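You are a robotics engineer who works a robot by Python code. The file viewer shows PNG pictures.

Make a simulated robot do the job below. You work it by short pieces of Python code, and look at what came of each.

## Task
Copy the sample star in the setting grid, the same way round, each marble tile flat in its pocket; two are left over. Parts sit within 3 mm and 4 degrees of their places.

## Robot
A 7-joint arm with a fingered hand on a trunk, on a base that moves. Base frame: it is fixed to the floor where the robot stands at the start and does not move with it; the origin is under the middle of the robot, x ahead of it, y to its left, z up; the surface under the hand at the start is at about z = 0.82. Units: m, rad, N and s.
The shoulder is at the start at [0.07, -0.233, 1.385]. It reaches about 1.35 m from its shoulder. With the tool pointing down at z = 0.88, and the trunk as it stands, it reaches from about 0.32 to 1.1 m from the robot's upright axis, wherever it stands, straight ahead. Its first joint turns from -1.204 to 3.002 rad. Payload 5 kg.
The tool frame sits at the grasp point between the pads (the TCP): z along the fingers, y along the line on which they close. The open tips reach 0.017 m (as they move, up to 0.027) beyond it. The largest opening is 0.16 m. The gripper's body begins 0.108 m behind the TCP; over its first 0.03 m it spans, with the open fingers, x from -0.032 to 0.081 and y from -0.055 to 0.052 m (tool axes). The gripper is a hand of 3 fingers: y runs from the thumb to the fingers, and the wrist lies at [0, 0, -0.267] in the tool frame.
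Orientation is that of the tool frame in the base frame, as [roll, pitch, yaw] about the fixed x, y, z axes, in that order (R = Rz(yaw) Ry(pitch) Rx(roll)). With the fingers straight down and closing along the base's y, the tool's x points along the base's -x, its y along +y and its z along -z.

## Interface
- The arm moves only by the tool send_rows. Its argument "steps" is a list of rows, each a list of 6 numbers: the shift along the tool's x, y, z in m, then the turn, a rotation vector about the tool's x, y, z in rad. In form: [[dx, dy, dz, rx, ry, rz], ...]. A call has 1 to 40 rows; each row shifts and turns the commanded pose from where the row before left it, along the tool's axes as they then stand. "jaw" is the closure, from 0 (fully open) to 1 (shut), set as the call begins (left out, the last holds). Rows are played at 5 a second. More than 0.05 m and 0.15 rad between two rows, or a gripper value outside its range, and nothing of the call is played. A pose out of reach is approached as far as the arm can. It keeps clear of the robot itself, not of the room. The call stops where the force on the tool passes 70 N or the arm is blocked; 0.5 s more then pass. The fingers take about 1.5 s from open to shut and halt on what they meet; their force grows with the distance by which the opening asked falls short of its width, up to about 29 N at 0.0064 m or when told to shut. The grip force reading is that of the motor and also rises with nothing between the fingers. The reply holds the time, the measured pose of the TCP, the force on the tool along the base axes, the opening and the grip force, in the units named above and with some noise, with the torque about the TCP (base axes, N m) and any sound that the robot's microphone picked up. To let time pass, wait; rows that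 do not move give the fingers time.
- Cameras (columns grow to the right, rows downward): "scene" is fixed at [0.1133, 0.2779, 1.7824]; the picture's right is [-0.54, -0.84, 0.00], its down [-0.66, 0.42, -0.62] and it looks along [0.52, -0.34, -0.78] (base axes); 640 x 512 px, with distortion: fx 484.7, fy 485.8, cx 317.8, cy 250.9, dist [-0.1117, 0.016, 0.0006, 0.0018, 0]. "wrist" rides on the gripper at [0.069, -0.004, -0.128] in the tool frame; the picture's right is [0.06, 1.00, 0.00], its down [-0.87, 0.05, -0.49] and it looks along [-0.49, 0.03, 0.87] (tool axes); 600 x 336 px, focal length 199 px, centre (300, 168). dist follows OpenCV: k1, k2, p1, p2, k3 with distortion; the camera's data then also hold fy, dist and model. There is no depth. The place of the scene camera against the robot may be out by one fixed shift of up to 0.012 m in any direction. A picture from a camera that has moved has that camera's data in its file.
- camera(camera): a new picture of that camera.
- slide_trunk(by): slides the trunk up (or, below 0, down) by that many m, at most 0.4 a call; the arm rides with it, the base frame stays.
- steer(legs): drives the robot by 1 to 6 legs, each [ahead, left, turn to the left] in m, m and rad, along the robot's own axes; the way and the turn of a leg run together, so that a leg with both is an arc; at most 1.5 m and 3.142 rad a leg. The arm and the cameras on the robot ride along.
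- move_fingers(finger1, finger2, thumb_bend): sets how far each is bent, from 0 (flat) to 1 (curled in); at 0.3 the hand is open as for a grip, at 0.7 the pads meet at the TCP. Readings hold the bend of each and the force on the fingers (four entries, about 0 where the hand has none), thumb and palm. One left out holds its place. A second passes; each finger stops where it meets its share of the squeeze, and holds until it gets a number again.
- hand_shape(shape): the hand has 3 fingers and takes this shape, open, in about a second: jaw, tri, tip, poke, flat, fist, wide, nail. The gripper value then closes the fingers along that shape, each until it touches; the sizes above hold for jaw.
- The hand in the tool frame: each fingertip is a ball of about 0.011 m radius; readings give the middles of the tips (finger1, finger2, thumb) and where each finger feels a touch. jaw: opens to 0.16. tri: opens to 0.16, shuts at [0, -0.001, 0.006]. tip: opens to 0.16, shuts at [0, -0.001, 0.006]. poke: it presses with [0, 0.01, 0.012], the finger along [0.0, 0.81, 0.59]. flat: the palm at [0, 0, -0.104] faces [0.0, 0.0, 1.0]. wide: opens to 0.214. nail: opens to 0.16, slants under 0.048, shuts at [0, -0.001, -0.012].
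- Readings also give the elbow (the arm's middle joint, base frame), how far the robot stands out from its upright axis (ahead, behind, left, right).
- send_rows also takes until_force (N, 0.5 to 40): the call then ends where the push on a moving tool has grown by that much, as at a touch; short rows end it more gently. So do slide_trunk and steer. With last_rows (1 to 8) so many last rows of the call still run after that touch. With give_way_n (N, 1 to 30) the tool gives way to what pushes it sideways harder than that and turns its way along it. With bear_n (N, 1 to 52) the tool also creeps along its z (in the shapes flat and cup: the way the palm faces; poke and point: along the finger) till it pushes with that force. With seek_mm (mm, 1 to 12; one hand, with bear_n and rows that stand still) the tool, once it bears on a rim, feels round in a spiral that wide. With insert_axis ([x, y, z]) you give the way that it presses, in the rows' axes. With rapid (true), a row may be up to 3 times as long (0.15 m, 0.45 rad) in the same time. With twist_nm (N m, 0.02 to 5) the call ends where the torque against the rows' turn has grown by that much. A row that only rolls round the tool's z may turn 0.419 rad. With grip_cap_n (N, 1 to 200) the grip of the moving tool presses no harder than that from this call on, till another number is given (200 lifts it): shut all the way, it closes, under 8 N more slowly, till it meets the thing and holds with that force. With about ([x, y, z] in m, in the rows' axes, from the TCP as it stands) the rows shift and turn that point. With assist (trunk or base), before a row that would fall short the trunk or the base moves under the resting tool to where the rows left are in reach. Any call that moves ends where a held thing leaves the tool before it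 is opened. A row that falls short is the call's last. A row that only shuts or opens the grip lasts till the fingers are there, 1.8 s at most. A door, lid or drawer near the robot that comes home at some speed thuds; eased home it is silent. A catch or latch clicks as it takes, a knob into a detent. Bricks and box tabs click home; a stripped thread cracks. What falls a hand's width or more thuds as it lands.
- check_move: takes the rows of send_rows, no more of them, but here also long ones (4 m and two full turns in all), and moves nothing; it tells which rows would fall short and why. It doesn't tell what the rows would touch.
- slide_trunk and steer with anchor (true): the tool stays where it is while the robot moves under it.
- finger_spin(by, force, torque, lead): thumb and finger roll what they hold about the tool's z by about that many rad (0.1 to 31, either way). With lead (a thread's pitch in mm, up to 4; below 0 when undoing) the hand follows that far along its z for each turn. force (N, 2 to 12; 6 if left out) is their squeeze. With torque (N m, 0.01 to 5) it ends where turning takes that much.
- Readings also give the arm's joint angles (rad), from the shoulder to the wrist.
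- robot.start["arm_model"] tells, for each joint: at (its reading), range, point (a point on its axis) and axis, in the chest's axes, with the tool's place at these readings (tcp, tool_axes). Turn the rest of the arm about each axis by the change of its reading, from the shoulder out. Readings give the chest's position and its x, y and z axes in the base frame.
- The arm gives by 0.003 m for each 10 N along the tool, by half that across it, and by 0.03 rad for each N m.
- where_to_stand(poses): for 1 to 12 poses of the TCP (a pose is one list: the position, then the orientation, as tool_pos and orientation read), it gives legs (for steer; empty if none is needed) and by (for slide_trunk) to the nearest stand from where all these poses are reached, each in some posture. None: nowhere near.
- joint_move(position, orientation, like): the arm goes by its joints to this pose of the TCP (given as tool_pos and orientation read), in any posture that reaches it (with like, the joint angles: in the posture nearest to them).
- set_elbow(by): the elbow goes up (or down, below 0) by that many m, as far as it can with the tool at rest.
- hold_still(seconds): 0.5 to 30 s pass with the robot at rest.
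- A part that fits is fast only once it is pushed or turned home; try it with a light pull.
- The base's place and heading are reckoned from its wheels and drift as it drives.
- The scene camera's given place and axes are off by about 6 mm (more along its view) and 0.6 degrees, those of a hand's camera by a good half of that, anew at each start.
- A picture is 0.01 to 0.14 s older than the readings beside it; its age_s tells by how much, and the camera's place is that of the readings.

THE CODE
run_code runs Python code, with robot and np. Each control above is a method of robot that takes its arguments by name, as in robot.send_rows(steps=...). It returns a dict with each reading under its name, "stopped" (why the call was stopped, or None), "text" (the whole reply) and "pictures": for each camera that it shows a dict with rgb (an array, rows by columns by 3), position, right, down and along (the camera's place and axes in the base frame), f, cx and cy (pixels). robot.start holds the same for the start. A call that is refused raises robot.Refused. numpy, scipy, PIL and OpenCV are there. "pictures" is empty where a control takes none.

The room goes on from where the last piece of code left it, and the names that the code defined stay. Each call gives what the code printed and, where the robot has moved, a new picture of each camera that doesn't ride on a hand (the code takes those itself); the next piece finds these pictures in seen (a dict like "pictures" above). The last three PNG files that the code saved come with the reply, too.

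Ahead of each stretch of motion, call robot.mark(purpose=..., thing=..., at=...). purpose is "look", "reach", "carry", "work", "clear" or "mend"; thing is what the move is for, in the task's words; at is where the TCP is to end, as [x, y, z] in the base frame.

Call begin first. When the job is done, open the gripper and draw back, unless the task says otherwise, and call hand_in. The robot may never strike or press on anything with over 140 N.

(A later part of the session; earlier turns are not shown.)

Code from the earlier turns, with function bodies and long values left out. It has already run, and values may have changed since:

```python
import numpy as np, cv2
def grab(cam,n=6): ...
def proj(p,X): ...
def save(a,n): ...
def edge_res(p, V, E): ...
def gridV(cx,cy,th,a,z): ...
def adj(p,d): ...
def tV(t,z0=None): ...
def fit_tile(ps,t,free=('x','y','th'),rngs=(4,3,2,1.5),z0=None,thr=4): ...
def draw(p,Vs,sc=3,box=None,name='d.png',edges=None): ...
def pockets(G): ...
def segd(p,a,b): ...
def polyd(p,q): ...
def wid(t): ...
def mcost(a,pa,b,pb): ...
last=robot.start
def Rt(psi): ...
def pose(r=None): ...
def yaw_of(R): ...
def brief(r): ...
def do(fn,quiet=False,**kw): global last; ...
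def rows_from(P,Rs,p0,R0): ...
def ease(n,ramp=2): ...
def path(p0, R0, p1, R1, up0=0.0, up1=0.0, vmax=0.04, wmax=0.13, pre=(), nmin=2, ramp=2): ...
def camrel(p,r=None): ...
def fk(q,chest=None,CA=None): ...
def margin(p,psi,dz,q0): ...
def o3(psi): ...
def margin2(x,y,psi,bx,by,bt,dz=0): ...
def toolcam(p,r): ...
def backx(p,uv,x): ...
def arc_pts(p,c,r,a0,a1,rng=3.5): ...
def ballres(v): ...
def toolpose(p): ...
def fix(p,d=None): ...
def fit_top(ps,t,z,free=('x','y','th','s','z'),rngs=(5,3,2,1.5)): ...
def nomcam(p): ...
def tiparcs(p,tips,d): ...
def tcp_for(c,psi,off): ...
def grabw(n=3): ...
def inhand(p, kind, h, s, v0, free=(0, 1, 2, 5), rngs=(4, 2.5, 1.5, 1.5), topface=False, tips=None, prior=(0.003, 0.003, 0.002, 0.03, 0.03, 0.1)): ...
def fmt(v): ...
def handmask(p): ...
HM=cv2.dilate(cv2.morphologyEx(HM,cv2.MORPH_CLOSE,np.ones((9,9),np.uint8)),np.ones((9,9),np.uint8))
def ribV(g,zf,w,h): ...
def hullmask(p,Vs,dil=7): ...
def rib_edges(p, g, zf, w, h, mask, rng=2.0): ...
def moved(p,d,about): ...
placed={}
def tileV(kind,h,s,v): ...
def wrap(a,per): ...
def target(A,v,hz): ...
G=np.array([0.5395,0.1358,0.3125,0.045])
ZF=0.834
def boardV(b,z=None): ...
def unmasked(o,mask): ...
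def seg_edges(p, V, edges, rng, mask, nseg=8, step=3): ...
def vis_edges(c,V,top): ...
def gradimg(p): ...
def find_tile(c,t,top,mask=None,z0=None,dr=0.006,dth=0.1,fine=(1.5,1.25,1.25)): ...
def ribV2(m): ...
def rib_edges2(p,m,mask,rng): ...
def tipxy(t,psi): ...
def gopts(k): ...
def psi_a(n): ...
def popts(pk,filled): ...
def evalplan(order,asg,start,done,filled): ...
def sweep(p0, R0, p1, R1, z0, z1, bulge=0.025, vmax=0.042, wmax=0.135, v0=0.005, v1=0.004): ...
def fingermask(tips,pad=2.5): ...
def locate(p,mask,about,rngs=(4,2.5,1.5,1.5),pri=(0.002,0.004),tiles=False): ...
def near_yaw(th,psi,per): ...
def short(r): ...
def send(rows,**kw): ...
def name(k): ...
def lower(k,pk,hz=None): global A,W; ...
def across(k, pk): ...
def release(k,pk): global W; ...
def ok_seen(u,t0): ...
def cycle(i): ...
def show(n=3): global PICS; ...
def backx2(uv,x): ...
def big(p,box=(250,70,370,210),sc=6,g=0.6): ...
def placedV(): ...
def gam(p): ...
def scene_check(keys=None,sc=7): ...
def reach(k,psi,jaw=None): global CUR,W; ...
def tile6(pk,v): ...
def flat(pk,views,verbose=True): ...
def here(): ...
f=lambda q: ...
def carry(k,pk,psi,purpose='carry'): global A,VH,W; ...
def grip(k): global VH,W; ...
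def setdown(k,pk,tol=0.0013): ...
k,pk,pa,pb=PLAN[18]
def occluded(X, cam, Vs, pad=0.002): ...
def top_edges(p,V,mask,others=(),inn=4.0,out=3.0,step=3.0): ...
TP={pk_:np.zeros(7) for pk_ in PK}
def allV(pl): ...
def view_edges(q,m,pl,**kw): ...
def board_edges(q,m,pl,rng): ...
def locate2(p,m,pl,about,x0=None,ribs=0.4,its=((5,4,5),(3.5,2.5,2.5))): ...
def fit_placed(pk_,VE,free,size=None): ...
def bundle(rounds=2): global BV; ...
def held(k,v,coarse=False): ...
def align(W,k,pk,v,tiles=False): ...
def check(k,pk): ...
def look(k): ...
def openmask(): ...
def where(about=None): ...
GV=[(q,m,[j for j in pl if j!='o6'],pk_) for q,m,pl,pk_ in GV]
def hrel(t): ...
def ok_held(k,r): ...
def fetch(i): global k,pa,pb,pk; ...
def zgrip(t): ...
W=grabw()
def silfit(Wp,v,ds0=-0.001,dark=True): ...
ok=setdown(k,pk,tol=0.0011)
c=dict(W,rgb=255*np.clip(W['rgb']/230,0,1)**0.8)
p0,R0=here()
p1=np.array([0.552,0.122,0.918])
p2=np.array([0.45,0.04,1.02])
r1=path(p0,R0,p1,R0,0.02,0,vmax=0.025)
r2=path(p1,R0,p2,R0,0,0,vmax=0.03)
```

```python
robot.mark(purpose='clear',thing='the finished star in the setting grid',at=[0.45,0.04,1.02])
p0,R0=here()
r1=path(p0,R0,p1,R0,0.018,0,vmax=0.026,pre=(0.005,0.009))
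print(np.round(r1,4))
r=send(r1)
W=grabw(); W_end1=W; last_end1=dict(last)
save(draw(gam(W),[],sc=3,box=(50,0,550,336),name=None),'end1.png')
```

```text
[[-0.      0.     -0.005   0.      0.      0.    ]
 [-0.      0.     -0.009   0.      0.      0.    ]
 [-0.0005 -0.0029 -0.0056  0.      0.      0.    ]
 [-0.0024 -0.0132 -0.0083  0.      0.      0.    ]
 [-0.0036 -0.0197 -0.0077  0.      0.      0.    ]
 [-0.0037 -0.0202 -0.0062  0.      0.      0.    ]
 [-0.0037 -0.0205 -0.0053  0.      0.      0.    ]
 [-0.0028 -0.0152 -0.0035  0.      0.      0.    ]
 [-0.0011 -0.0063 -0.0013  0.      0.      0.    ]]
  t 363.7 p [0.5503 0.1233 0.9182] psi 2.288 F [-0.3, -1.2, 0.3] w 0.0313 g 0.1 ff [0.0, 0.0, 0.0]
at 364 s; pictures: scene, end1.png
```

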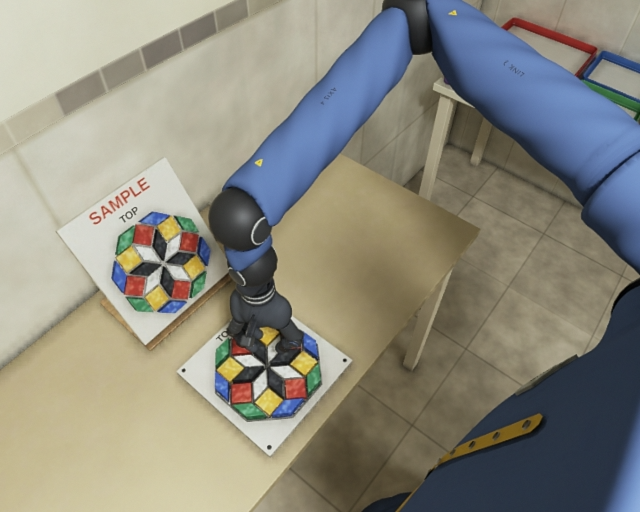

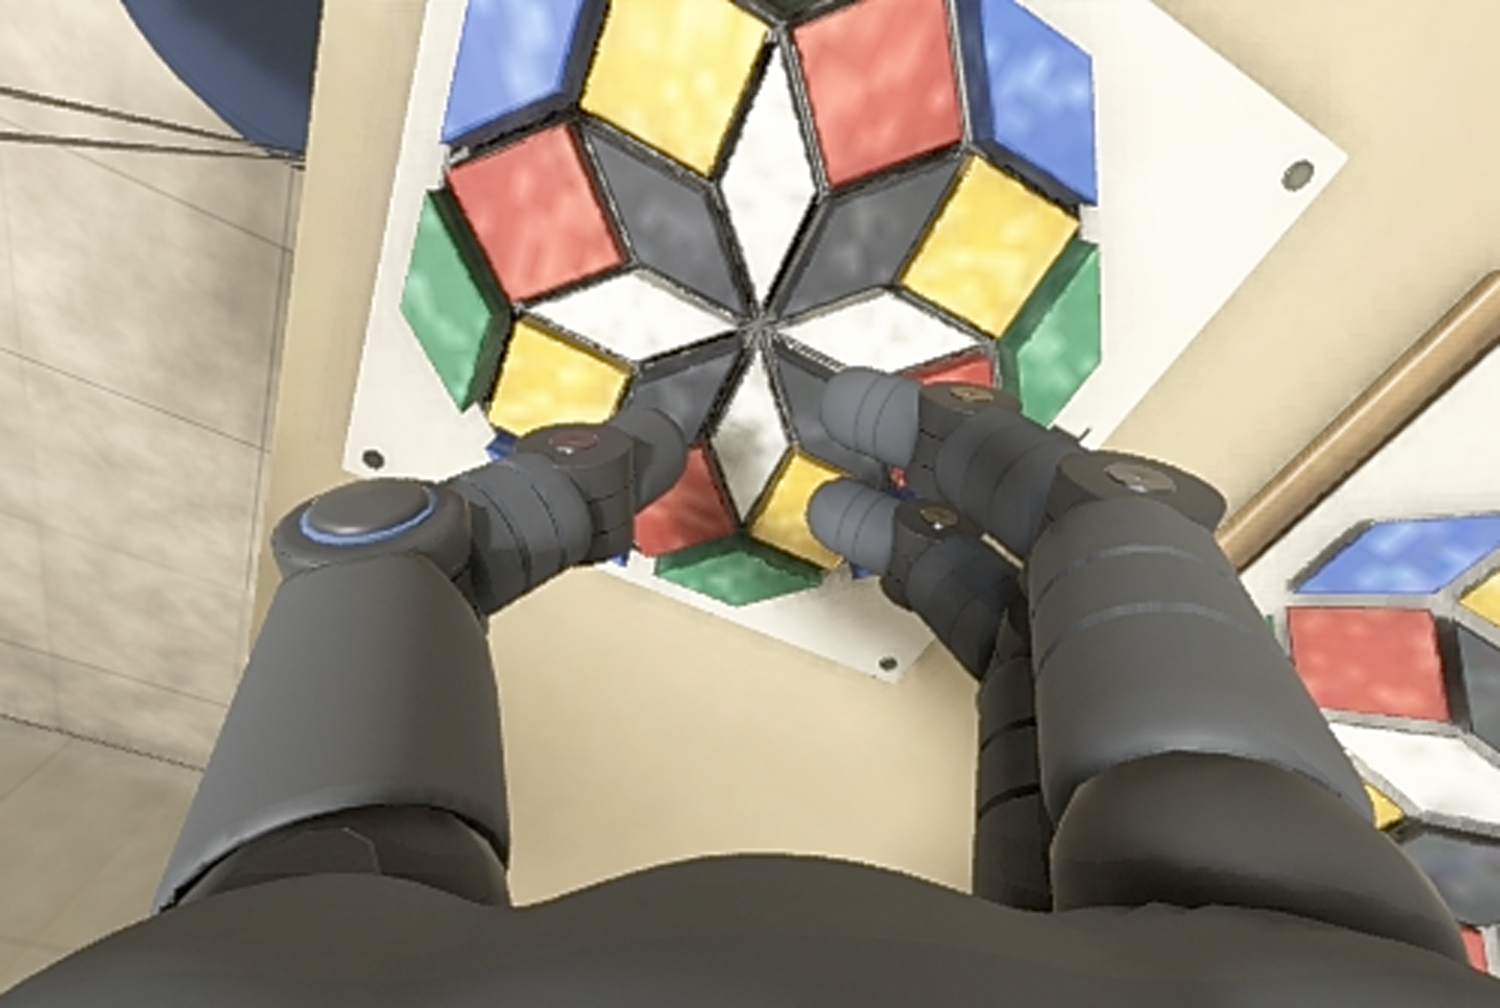

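```python
m=HM|fingermask(last['fingertips'],pad=1.5)
P,R=toolpose(W)
q,x,res,n=locate2(fix(W),m,list(placed),np.r_[G[0],G[1],ZF],np.r_[(pose()[0]-P)/2,0,0,0],its=((4,3,4),(3.5,2.5,2.5),(3,2.5,2.5))); print(x.round(4),res,n)
GV.append((q,m,list(placed),'i0'))
BV=list(GV); VE=bundle(2)
save(draw(gam(BV[-1][0]),[V[:4] for V in placedV()],sc=5,box=(170,0,430,215),name=None),'end1o.png')
```

```text
[-0.0009 -0.0001  0.0014  0.0013  0.0025 -0.0034] 0.27654640218912263 [32, 0, 370]
i0 W1 xy [-0.2  0.3] z 0.3 tilt [-0.6 -0.3] yaw 0.9 size -0.2 corners [0.1 0.1 0.4 0.4] 22 [ 73 121 118  80] res 0.19
i4 W3 xy [-0.6 -0.2] z 0.2 tilt [-0.4 -0.3] yaw -0.6 size -0.2 corners [0.2 0.3 0.2 0.1] 33 [215 208 218 207] res 0.13
i6 W4 xy [ 0.8 -0.3] z 0.2 tilt [ 0.  -0.5] yaw -1.2 size -0.3 corners [0.3 0.3 0.  0.1] 29 [144 165 173 148] res 0.17
i2 W2 xy [-0.7  0.6] z 0.1 tilt [ 0.4 -0.6] yaw 1.0 size -0.1 corners [-0.  -0.1  0.1  0.2] 29 [170 206 162 145] res 0.15
o3 B2 xy [-0.   1.2] z -0.2 tilt [-0.1 -0.6] yaw 0.9 size -1.2 corners [-0.2 -0.  -0.2 -0.3] 28 [199 186 159 182] res 0.23
o7 B1 xy [0.1 0.3] z -0.5 tilt [-0.4 -2.1] yaw -0.1 size -1.0 corners [-0.6 -1.  -0.3  0.1] 18 [ 89 103  94  94] res 0.18
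o5 B4 xy [ 1.  -0.3] z -0.1 tilt [-1.  -0.1] yaw 0.4 size -0.9 corners [-0.  -0.4 -0.2  0.1] 24 [174 191 168 182] res 0.20
o1 B3 xy [2.  0.1] z -0.6 tilt [ 0.5 -0.2] yaw 0.1 size -0.7 corners [-0.7 -0.7 -0.4 -0.4] 18 [106  95  96  94] res 0.22
s7 Y3 xy [ 0.2 -0.6] z 0.4 tilt [-0.1 -0.8] yaw 0.1 size -0.3 corners [0.5 0.1 0.3 0.8] 18 [ 64 100 100 106] res 0.13
s0 R2 xy [ 0.1 -1.1] z 0.1 tilt [ 0.3 -1.5] yaw 0.2 size -0.9 corners [ 0.9  0.1 -0.6  0.2] 13 [57 75 63 83] res 0.23
s4 R1 xy [-0.2 -0.9] z 0.3 tilt [-0.8  1.3] yaw 0.0 size -0.7 corners [ 1.   0.4 -0.5  0.1] 24 [165 137 150 124] res 0.25
s3 Y1 xy [-0.  -0.7] z 0.3 tilt [0.1 0.6] yaw 0.4 size -0.4 corners [0.4 0.  0.2 0.6] 22 [136 120 104  74] res 0.16
s6 R3 xy [0.9 0.4] z 0.7 tilt [-1.5 -0.1] yaw -0.0 size -0.9 corners [ 1.4  0.5 -0.   0.9] 15 [81 82 61 60] res 0.20
s1 Y4 xy [0.7 0.4] z 0.6 tilt [0.3 0.1] yaw 0.2 size -0.5 corners [0.7 0.5 0.5 0.7] 12 [31 52 52 57] res 0.16
s2 R4 xy [ 0.3 -0.4] z 0.3 tilt [ 1.  -0.9] yaw -0.2 size -0.8 corners [ 0.7 -0.2  0.   0.9] 13 [71 91 72 72] res 0.20
s5 Y2 xy [ 0.5 -0. ] z 0.5 tilt [-0.8 -0.3] yaw 0.1 size -0.3 corners [0.8 0.2 0.2 0.8] 16 [77 99 89 53] res 0.16
i1 K1 xy [0.3 1. ] z -0.8 tilt [-0.1 -3.8] yaw 0.4 size -2.1 corners [-0.6 -1.7 -0.9  0.2] 11 [70 78 80 72] res 0.23
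i5 K4 xy [ 0.  -0.7] z -0.7 tilt [ 1.3 -6.8] yaw 0.9 size -2.3 corners [-1.6  0.9  0.3 -2.3] 13 [68 61 94 64] res 0.32
i7 K3 xy [-0.1 -0.5] z -0.2 tilt [-0.4 -0.4] yaw -1.9 size -1.8 corners [ 0.1 -0.3 -0.5 -0.1] 6 [17 23 34 21] res 0.31
o6 G1 xy [-1.3  0.1] z -0.2 tilt [ 0.9 -0.7] yaw 0.8 size -0.4 corners [ 0.4 -0.2 -0.9 -0.3] 1 [7 3 0 7] res 0.08
o2 G2 xy [-0.2  1.3] z -1.3 tilt [-3.7  1. ] yaw 1.2 size 0.2 corners [ 0.7 -0.7 -3.3 -1.8] 5 [41 24 25 24] res 0.18
i3 K2 xy [1.1 0.6] z -0.1 tilt [-2.3 -0.3] yaw 0.4 size -1.6 corners [-0.4  0.5  0.2 -0.7] 6 [54 32 44 53] res 0.29
o4 G3 xy [-1.  -0.1] z -0.2 tilt [-0.7  0. ] yaw -1.2 size -1.3 corners [ 0.1 -0.3 -0.5 -0.1] 4 [28 36 33 33] res 0.14
o0 G4 xy [-0.5  0.2] z 0.0 tilt [ 1.4 -1.2] yaw -1.3 size -1.1 corners [ 0.2 -0.4 -0.2  0.5] 2 [17  8 11 13] res 0.15
at 364 s; pictures: end1o.png
```

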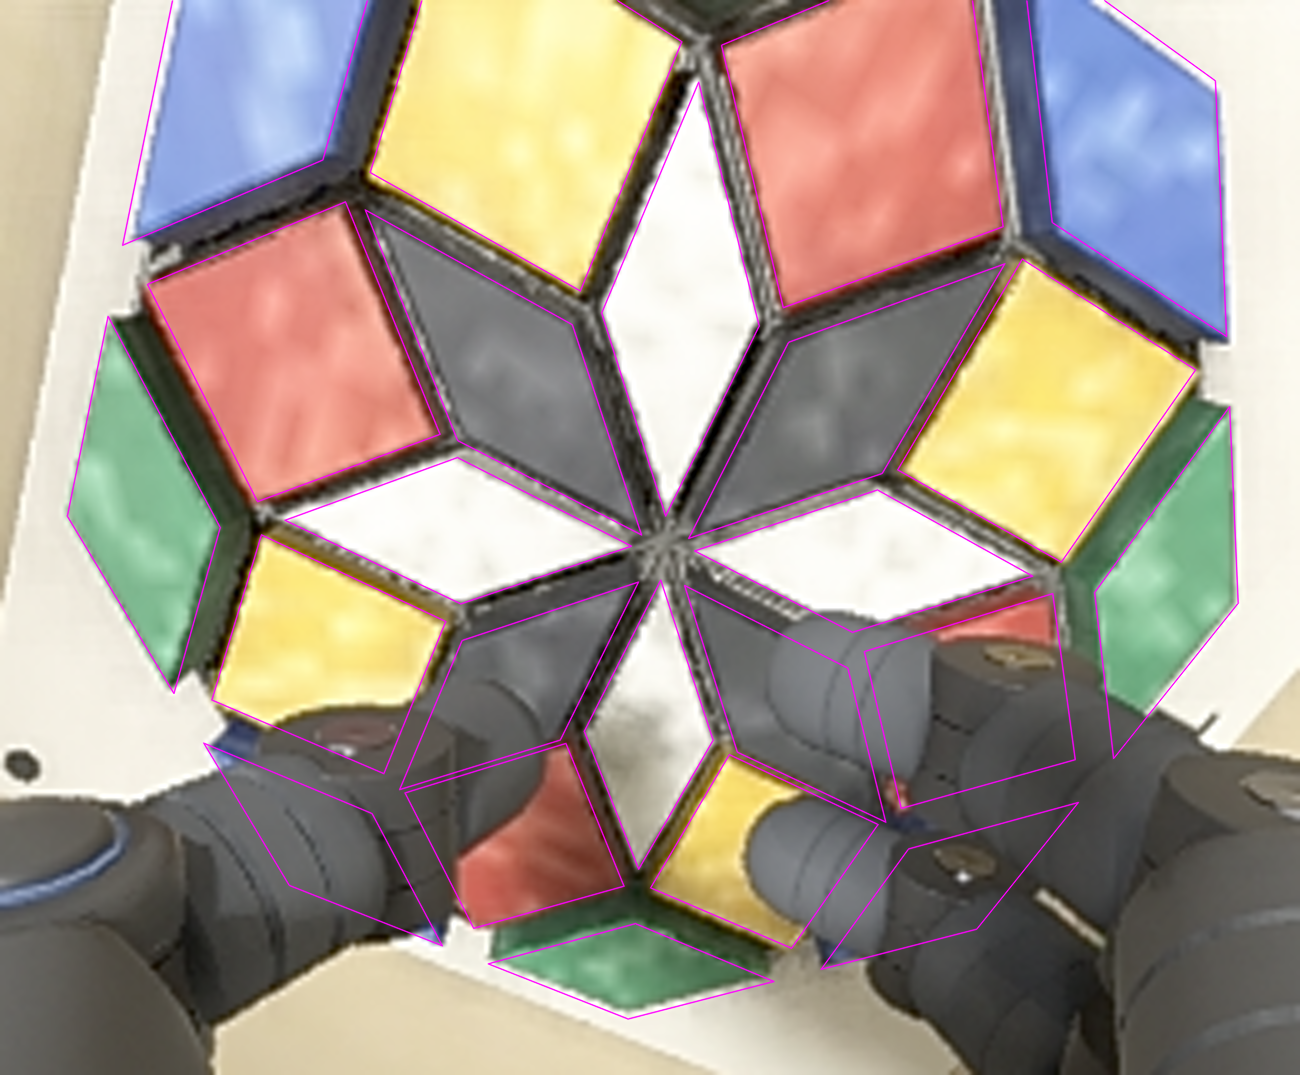

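```python
p2=np.array([0.43,0.05,1.02])
robot.mark(purpose='clear',thing='the finished star in the setting grid',at=[float(a) for a in p2])
p0,R0=here()
r2=path(p0,R0,p2,R0,0,0,vmax=0.028)
print(robot.check_move(steps=r2)['text'])
r=send(r2,jaw=0.0)
W=grabw(); W_end2=W
print(last['fingertips'],last['width'])
save(draw(gam(W),[],sc=3,box=(50,0,550,336),name=None),'end2.png')
out=scene_check()
```

```text
would fall short: row 8 (row 8: joint 5, 7 at its end (1 is at the shoulder); short by 0.018 m and 0.0 rad; the last pose is in reach with the trunk moved by 0.1 m; with assist the robot looks for a place from which the rows are in reach)
fingertips at the last pose, as now bent (base frame): [[0.44, 0.078, 1.014], [0.459, 0.056, 1.014], [0.409, 0.032, 1.015]]
  t 366.1 p [0.4488 0.0603 1.0063] psi 2.288 F [1.2, 0.2, 0.3] w 0.1584 g 0.0 ff [0.0, 0.1, 0.0] 
  !! out of reach, approached as far as the arm can: row 8 (row 8: joint 5, 7 at its end (1 is at the shoulder); short by 0.018 m and 0.0 rad)
[[0.015, 0.0901, 0.0059], [-0.015, 0.0905, 0.0058], [0.0005, -0.0919, 0.0047]] 0.1584
i0 W1 [ 0.6 -0.1] deg 1.0 res 0.12
i4 W3 [ 0.6 -0.1] deg 0.4 res 0.12
i6 W4 [ 1.  -0.4] deg -1.1 res 0.10
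i2 W2 [ 0.4 -0.4] deg 0.5 res 0.19
o3 B2 [1.2 3.2] deg -0.3 res 0.21
o7 B1 [ 0.7 -0.5] deg -0.3 res 0.15
o5 B4 [-2.2 -1. ] deg 2.1 res 0.25
o1 B3 [ 4.1 -1.1] deg -1.7 res 0.16
s7 Y3 [ 1.3 -0.8] deg -0.2 res 0.21
s0 R2 [ 0.6 -2.1] deg 0.3 res 0.13
s4 R1 [ 1.7 -1.9] deg -0.7 res 0.19
s3 Y1 [ 0.8 -1.3] deg 0.3 res 0.11
s6 R3 [ 1.6 -1.2] deg -1.3 res 0.12
s1 Y4 [1.2 0.2] deg -0.3 res 0.14
s2 R4 [ 0.9 -1.6] deg -0.0 res 0.09
s5 Y2 [ 1.8 -0.7] deg 0.3 res 0.11
i1 K1 [0.8 0.3] deg -0.6 res 0.22
i5 K4 [ 0.9 -0.6] deg 0.2 res 0.29
i7 K3 [-6.2 -3.3] deg -2.3 res 0.16
o6 G1 [1.8 1.8] deg 2.5 res 0.27
o2 G2 [-0.3  0.6] deg 0.9 res 0.21
i3 K2 [5.1 0.9] deg 0.0 res 0.39
o4 G3 [ 0.5 -2.1] deg -2.6 res 0.21
o0 G4 [0.1 1.1] deg -0.9 res 0.15
at 366 s; pictures: scene, end2.png, scene170.png
```

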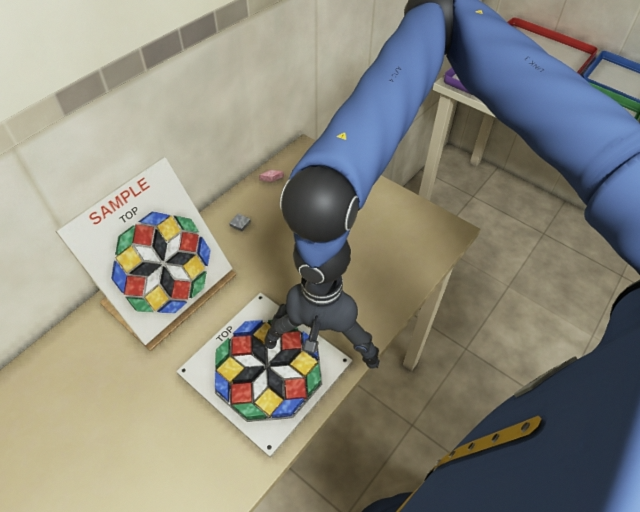

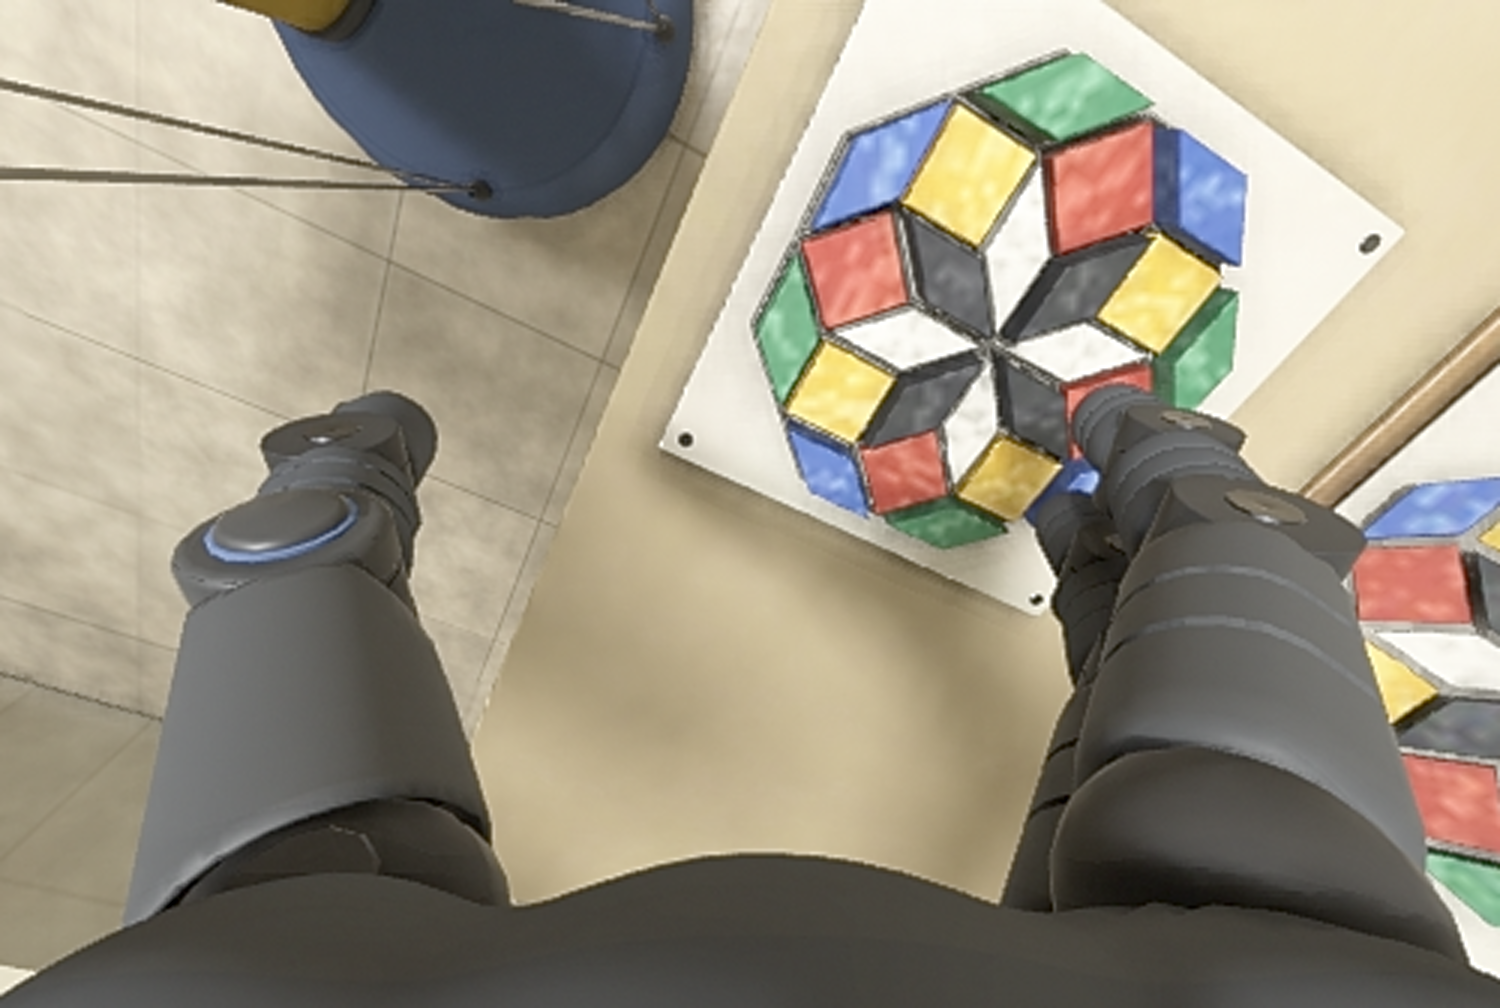

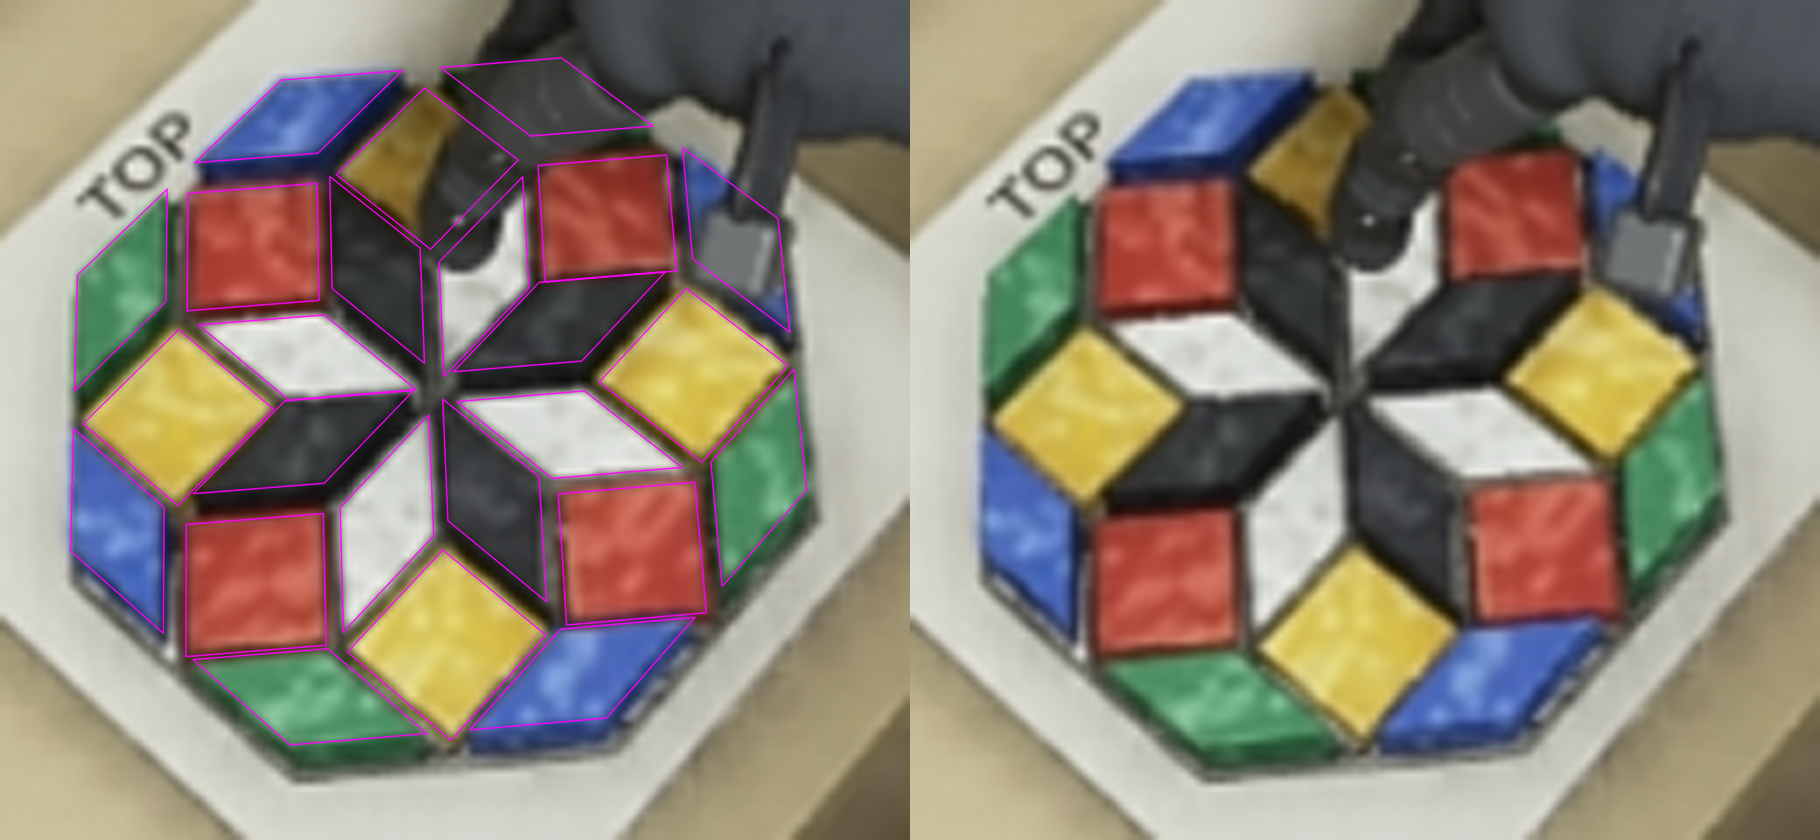

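```python
m=np.zeros((336,600),np.uint8)
for poly in ([[400,126],[440,122],[470,140],[510,175],[560,335],[375,335],[395,230],[388,172],[405,150]],[[100,190],[130,135],[180,125],[200,145],[225,300],[85,335]],[[0,335],[100,290],[300,280],[500,290],[599,335]]):
    cv2.fillPoly(m,[np.array(poly,np.int32)],1)
P,R=toolpose(W)
q,x,res,n=locate2(fix(W),m,list(placed),np.r_[G[0],G[1],ZF],np.r_[(pose()[0]-P)/2,0,0,0],its=((3.5,3,4),(3,2.5,2.5),(2.5,2,2))); print(x.round(4),res,n)
GV.append((q,m,list(placed),'i0')); BV.append((q,m,list(placed),'i0'))
VE=bundle(1)
nom=[tile6(j,np.array([0,0,0,0,0,0,-0.0005]))[:4] for j in placed]
qq=BV[-1][0]
save(np.hstack([draw(gam(qq),nom,sc=5,box=(295,8,475,190),name=None),draw(gam(qq),[],sc=5,box=(295,8,475,190),name=None)]),'end2o.png')
S0=robot.start['pictures']['scene']; S1=grab('scene',3)
print({a:np.round(S0[a],4) for a in ('position','along')},{a:np.round(S1[a],4) for a in ('position','along')})
save(np.hstack([draw(S0,[],sc=3,box=(50,120,360,460),name=None),draw(S1,[],sc=3,box=(50,120,360,460),name=None)]),'startend.png')
```

```text
[ 0.0004  0.0007  0.0001 -0.0014 -0.0027 -0.0022] 0.17498670484390672 [66, 0, 366]
i0 W1 xy [-0.2  0.3] z 0.3 tilt [-0.6 -0.3] yaw 0.9 size -0.2 corners [0.1 0.1 0.4 0.4] 23 [ 77 120 121  82] res 0.18
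i4 W3 xy [-0.6 -0.1] z 0.2 tilt [-0.4 -0.4] yaw -0.6 size -0.2 corners [0.2 0.3 0.2 0.1] 34 [219 213 222 212] res 0.13
i6 W4 xy [ 0.8 -0.3] z 0.2 tilt [ 0.  -0.5] yaw -1.2 size -0.3 corners [0.3 0.3 0.  0.1] 30 [148 168 173 152] res 0.17
i2 W2 xy [-0.7  0.6] z 0.1 tilt [ 0.4 -0.6] yaw 1.0 size -0.1 corners [-0.  -0.1  0.1  0.3] 30 [176 206 168 151] res 0.15
o3 B2 xy [-0.   1.2] z -0.1 tilt [-0.  -0.7] yaw 0.9 size -1.2 corners [-0.1  0.  -0.1 -0.3] 29 [205 193 165 189] res 0.22
o7 B1 xy [0.  0.3] z -0.5 tilt [-0.5 -2.1] yaw -0.1 size -1.0 corners [-0.6 -1.  -0.3  0.1] 18 [ 89 103  94  94] res 0.18
o5 B4 xy [ 1.  -0.3] z -0.1 tilt [-1.  -0.1] yaw 0.4 size -0.9 corners [-0.  -0.4 -0.2  0.1] 25 [177 195 172 185] res 0.20
o1 B3 xy [2.  0.1] z -0.5 tilt [ 0.5 -0.1] yaw 0.2 size -0.7 corners [-0.6 -0.7 -0.5 -0.4] 19 [112  99 102  99] res 0.22
s7 Y3 xy [ 0.2 -0.6] z 0.4 tilt [-0.1 -0.7] yaw 0.2 size -0.3 corners [0.5 0.1 0.3 0.8] 19 [ 64 104 100 106] res 0.14
s0 R2 xy [ 0.1 -1.1] z 0.1 tilt [ 0.4 -1.5] yaw 0.2 size -0.9 corners [ 0.9  0.1 -0.6  0.2] 13 [57 75 63 83] res 0.23
s4 R1 xy [-0.2 -0.9] z 0.3 tilt [-0.8  1.3] yaw 0.0 size -0.7 corners [ 1.   0.4 -0.5  0.1] 25 [168 142 155 130] res 0.25
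s3 Y1 xy [-0.  -0.7] z 0.3 tilt [0.1 0.6] yaw 0.4 size -0.4 corners [0.4 0.  0.2 0.6] 23 [141 127 109  74] res 0.15
s6 R3 xy [0.9 0.3] z 0.7 tilt [-1.5 -0. ] yaw -0.0 size -0.9 corners [ 1.4  0.5 -0.   0.9] 16 [85 85 60 64] res 0.20
s1 Y4 xy [0.6 0.4] z 0.6 tilt [0.4 0.1] yaw 0.2 size -0.5 corners [0.7 0.5 0.5 0.7] 13 [31 56 58 62] res 0.16
s2 R4 xy [ 0.3 -0.4] z 0.3 tilt [ 0.9 -0.9] yaw -0.2 size -0.8 corners [ 0.6 -0.2  0.   0.9] 14 [77 97 78 78] res 0.19
s5 Y2 xy [ 0.5 -0. ] z 0.5 tilt [-0.8 -0.4] yaw 0.1 size -0.3 corners [0.8 0.2 0.2 0.8] 17 [ 82 104  94  57] res 0.16
i1 K1 xy [0.3 1. ] z -0.7 tilt [-0.1 -3.9] yaw 0.4 size -2.1 corners [-0.6 -1.7 -0.9  0.2] 12 [75 83 85 78] res 0.24
i5 K4 xy [ 0.  -0.7] z -0.7 tilt [ 1.3 -6.9] yaw 0.9 size -2.3 corners [-1.7  0.9  0.3 -2.3] 14 [72 66 99 68] res 0.33
i7 K3 xy [-0.5 -0.2] z -0.5 tilt [0.  0.3] yaw -1.1 size -2.2 corners [-0.7 -0.5 -0.3 -0.5] 7 [17 26 38 25] res 0.25
o6 G1 xy [-0.9  0.7] z -0.3 tilt [ 0.9 -0.6] yaw 0.6 size -1.0 corners [ 0.3 -0.2 -0.9 -0.3] 2 [10  7  4 11] res 0.12
o2 G2 xy [-0.4  0.9] z -0.7 tilt [-2.6  1.1] yaw 1.0 size -0.2 corners [ 0.9 -0.4 -2.3 -1. ] 6 [46 30 30 31] res 0.17
i3 K2 xy [1.1 0.7] z -0.1 tilt [-2.7 -0.6] yaw 0.6 size -1.7 corners [-0.5  0.6  0.3 -0.8] 7 [59 36 49 58] res 0.32
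o4 G3 xy [-0.9 -0.1] z -0.2 tilt [-0.7 -0. ] yaw -1.1 size -1.3 corners [ 0.1 -0.3 -0.6 -0.1] 5 [33 41 38 37] res 0.15
o0 G4 xy [-0.5  0.2] z -0.1 tilt [ 1.2 -1.8] yaw -1.3 size -1.1 corners [-0.2 -0.7  0.   0.4] 3 [23  8 12 18] res 0.16
{'position': array([0.1133, 0.2779, 1.7824]), 'along': array([ 0.5221, -0.3362, -0.7839])} {'position': array([0.1133, 0.2779, 1.7824]), 'along': array([ 0.5221, -0.3362, -0.7839])}
at 366 s; pictures: end2o.png, startend.png
```

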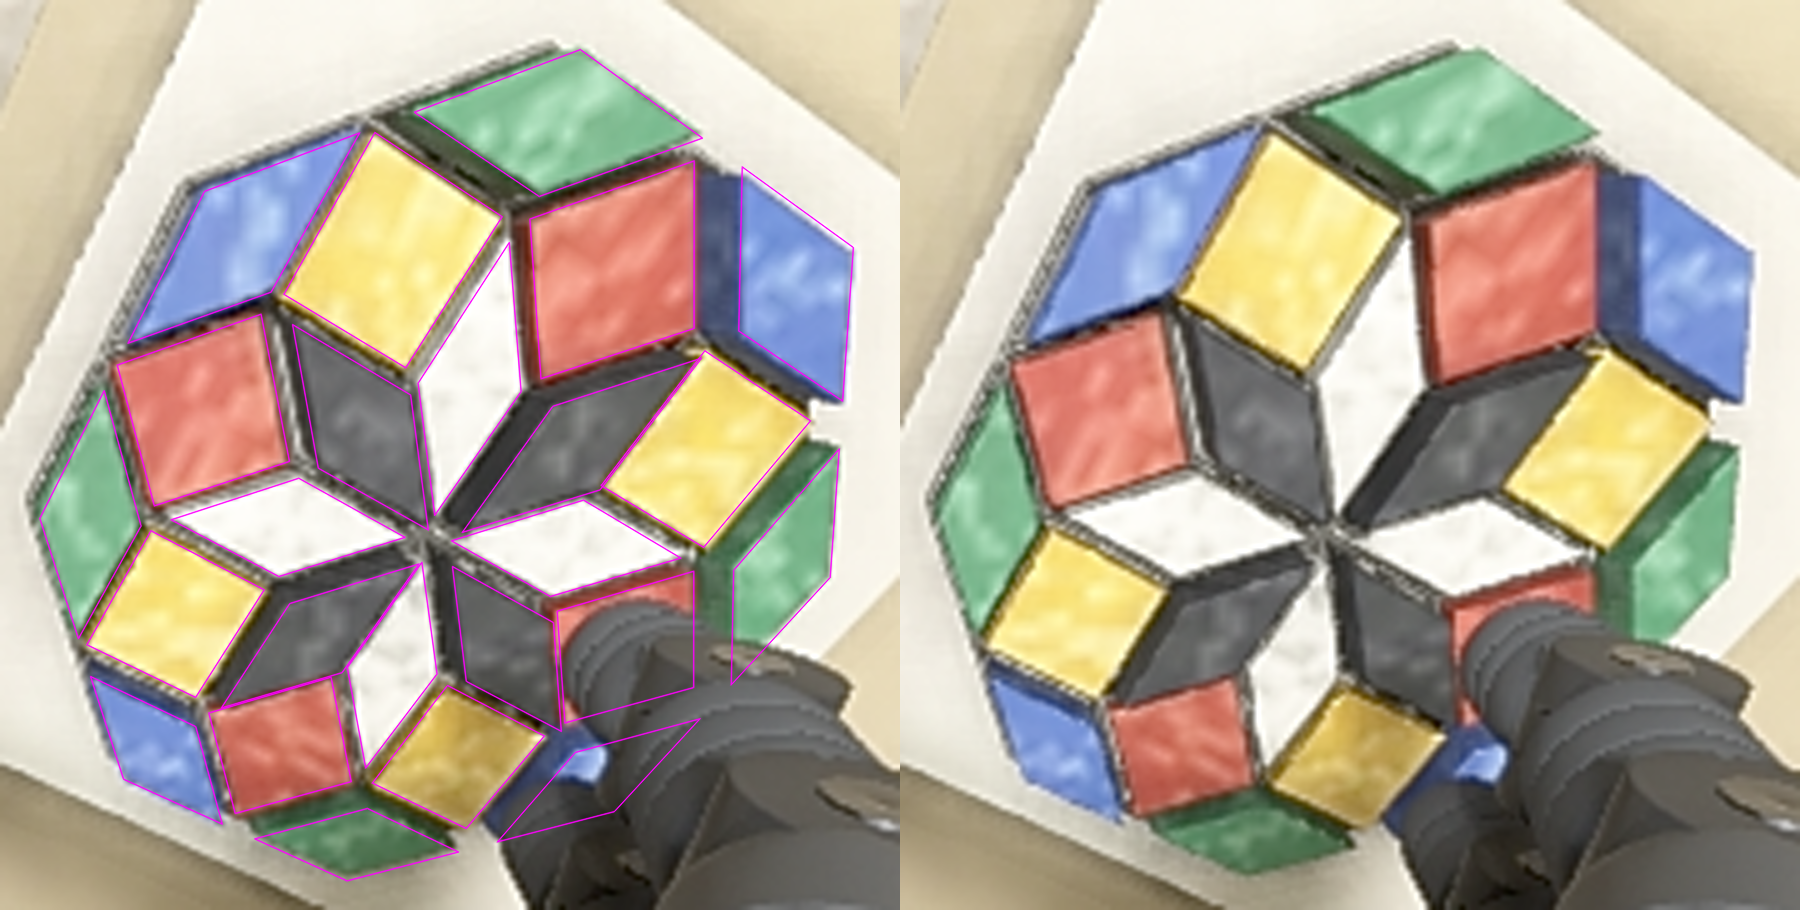

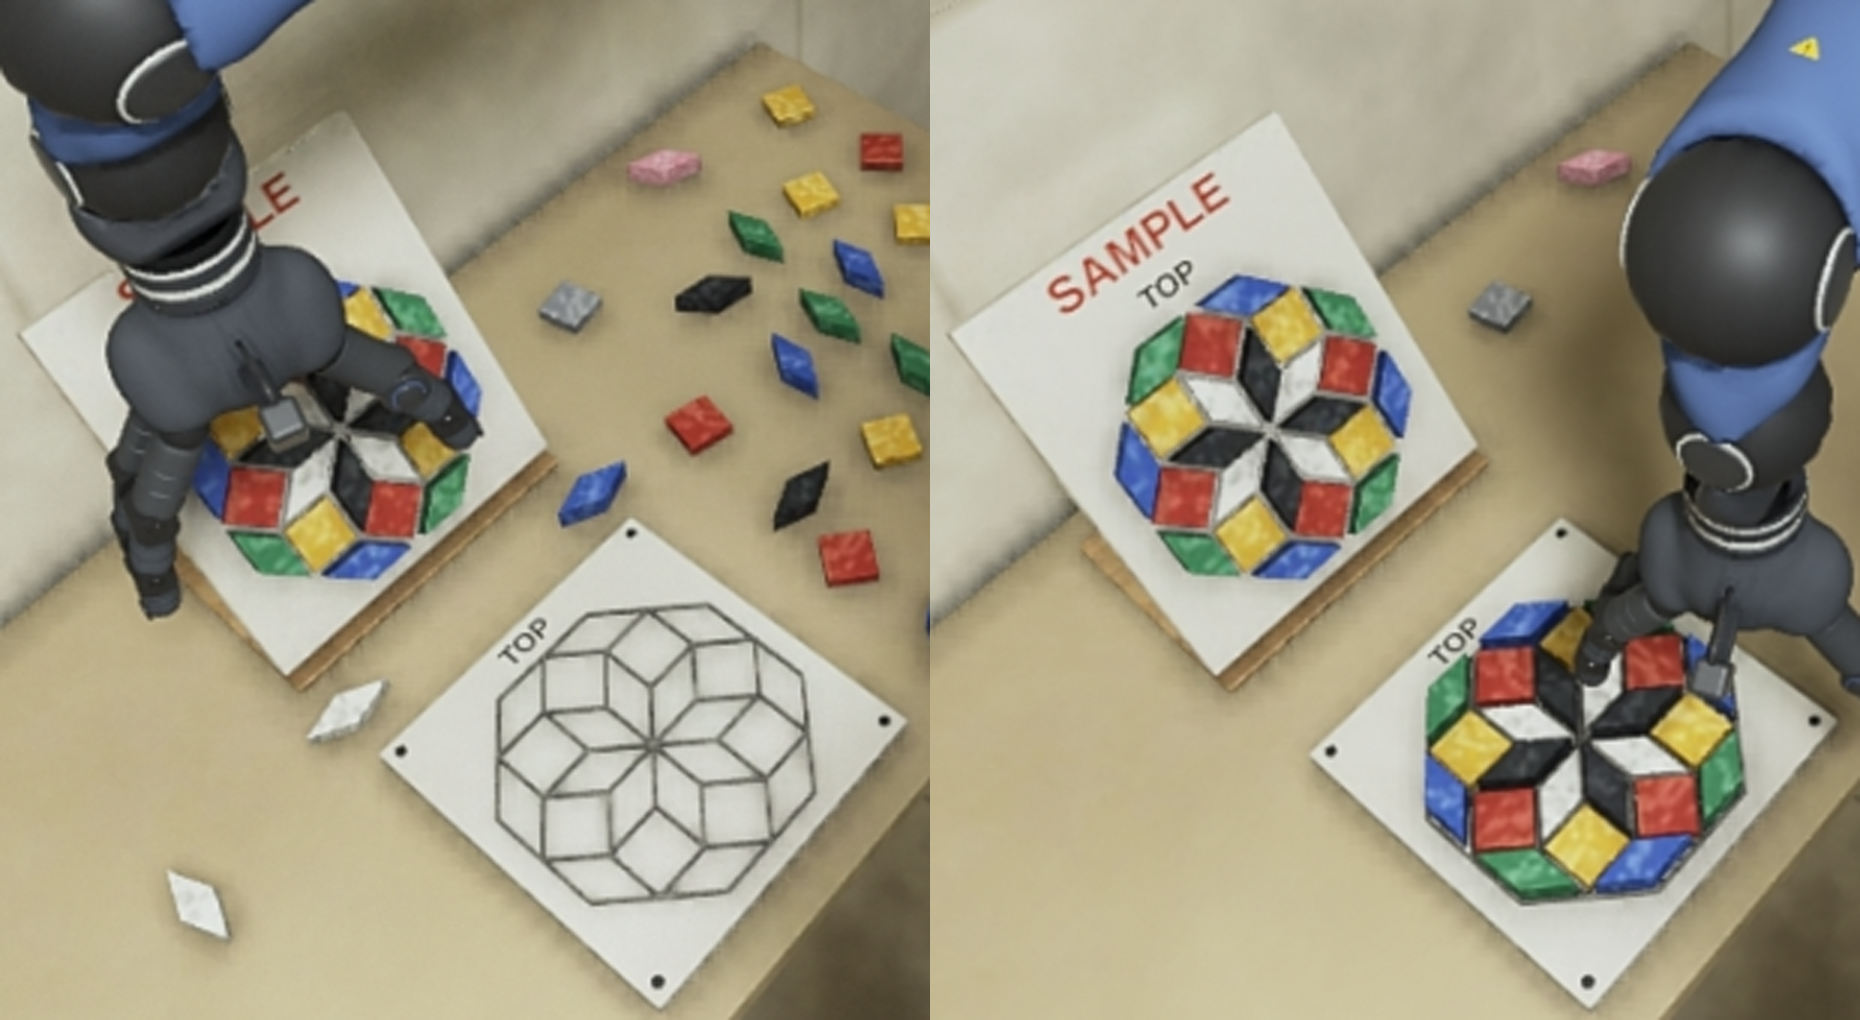

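```python
rows=[]
for j in ('i5','i1','o2'):
    V=tile6(j,TP[j]); cand=[]
    for n,(q,E) in enumerate(VE):
        if j in E and len(E[j][0])>=12: cand.append((len(E[j][0]),n))
    ns=sorted([n for _,n in sorted(cand)[::-1][:9]]); ns=[ns[int(round(a))] for a in np.linspace(0,len(ns)-1,min(5,len(ns)))]
    ims=[]
    for n in ns:
        q=VE[n][0]; uv=proj(q,V); c=(uv.min(0)+uv.max(0))/2; h=max((uv.max(0)-uv.min(0)).max()/2+6,25)
        box=(c[0]-h,c[1]-h,c[0]+h,c[1]+h); qg=dict(q,rgb=255*np.clip(q['rgb']/(130 if j[0]=='i' else 220),0,1)**0.7)
        im=draw(qg,[V],sc=6,box=box,name=None); ims.append(cv2.resize(im,(380,380),interpolation=cv2.INTER_AREA))
        print(j,n,'cam from tile',((q['position']-V.mean(0))*1000).round(),'res %.2f'%np.median(abs(edge_res(q,V,VE[n][1][j]))))
    ims+=[ims[0]*0]*(5-len(ims)); rows.append(np.hstack(ims))
save(np.vstack(rows),'flatcheck.png')
```

```text
i5 28 cam from tile [  1. -64. 154.] res 0.72
i5 30 cam from tile [-20.  36. 153.] res 0.23
i5 32 cam from tile [ 25. -83. 156.] res 0.24
i5 34 cam from tile [-105.   70.  154.] res 0.71
i5 44 cam from tile [-134.   15.  292.] res 0.91
i1 26 cam from tile [  2. -64. 153.] res 0.94
i1 30 cam from tile [-27. -48. 153.] res 0.25
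i1 40 cam from tile [-128.  -63.  153.] res 0.28
i1 42 cam from tile [ 25.  67. 153.] res 0.25
i1 44 cam from tile [-141.  -70.  292.] res 0.38
o2 34 cam from tile [-43. -49. 154.] res 0.37
o2 37 cam from tile [-42. -74. 168.] res 0.15
o2 38 cam from tile [-40. -71. 153.] res 0.10
o2 40 cam from tile [-58. -98. 153.] res 0.62
o2 44 cam from tile [ -72. -104.  292.] res 0.08
at 366 s; pictures: flatcheck.png
```

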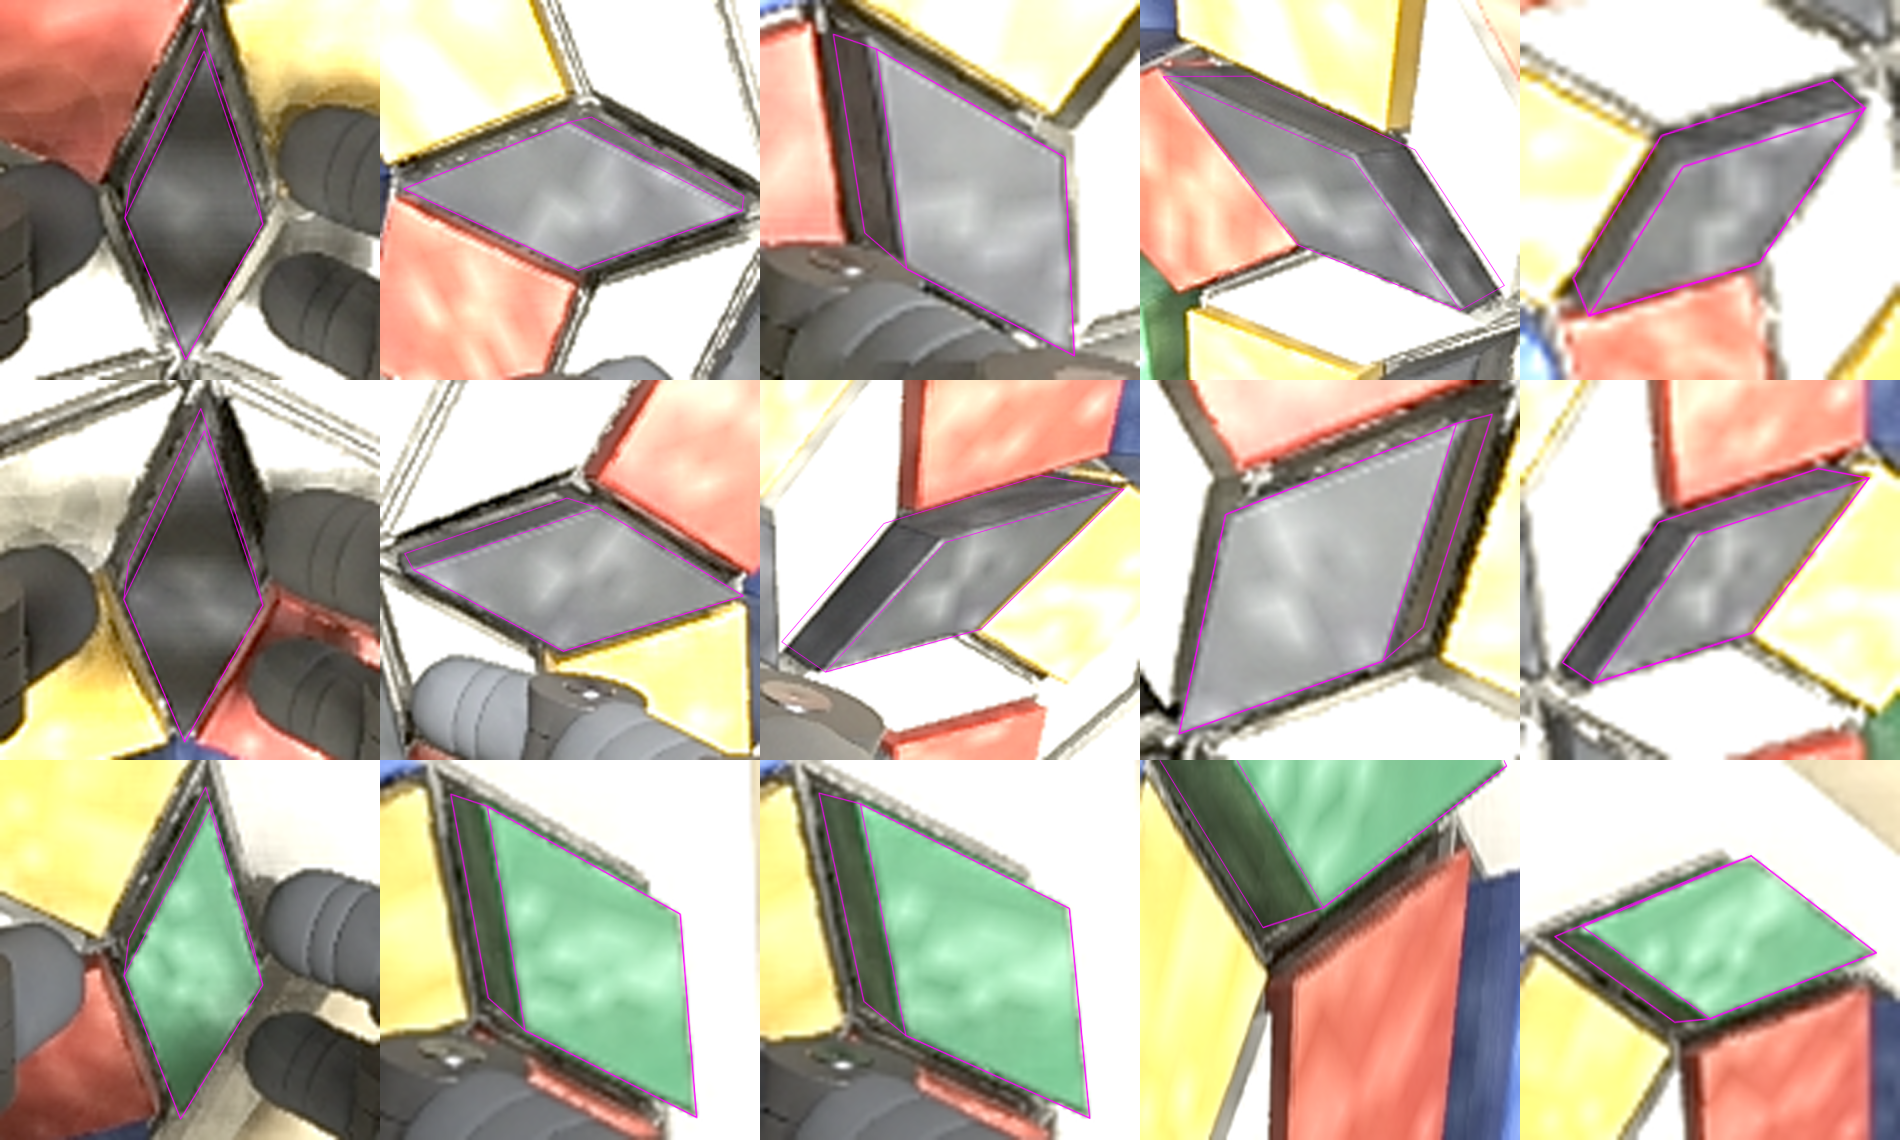

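Request:
hand_in()

```text
Handed in.
```

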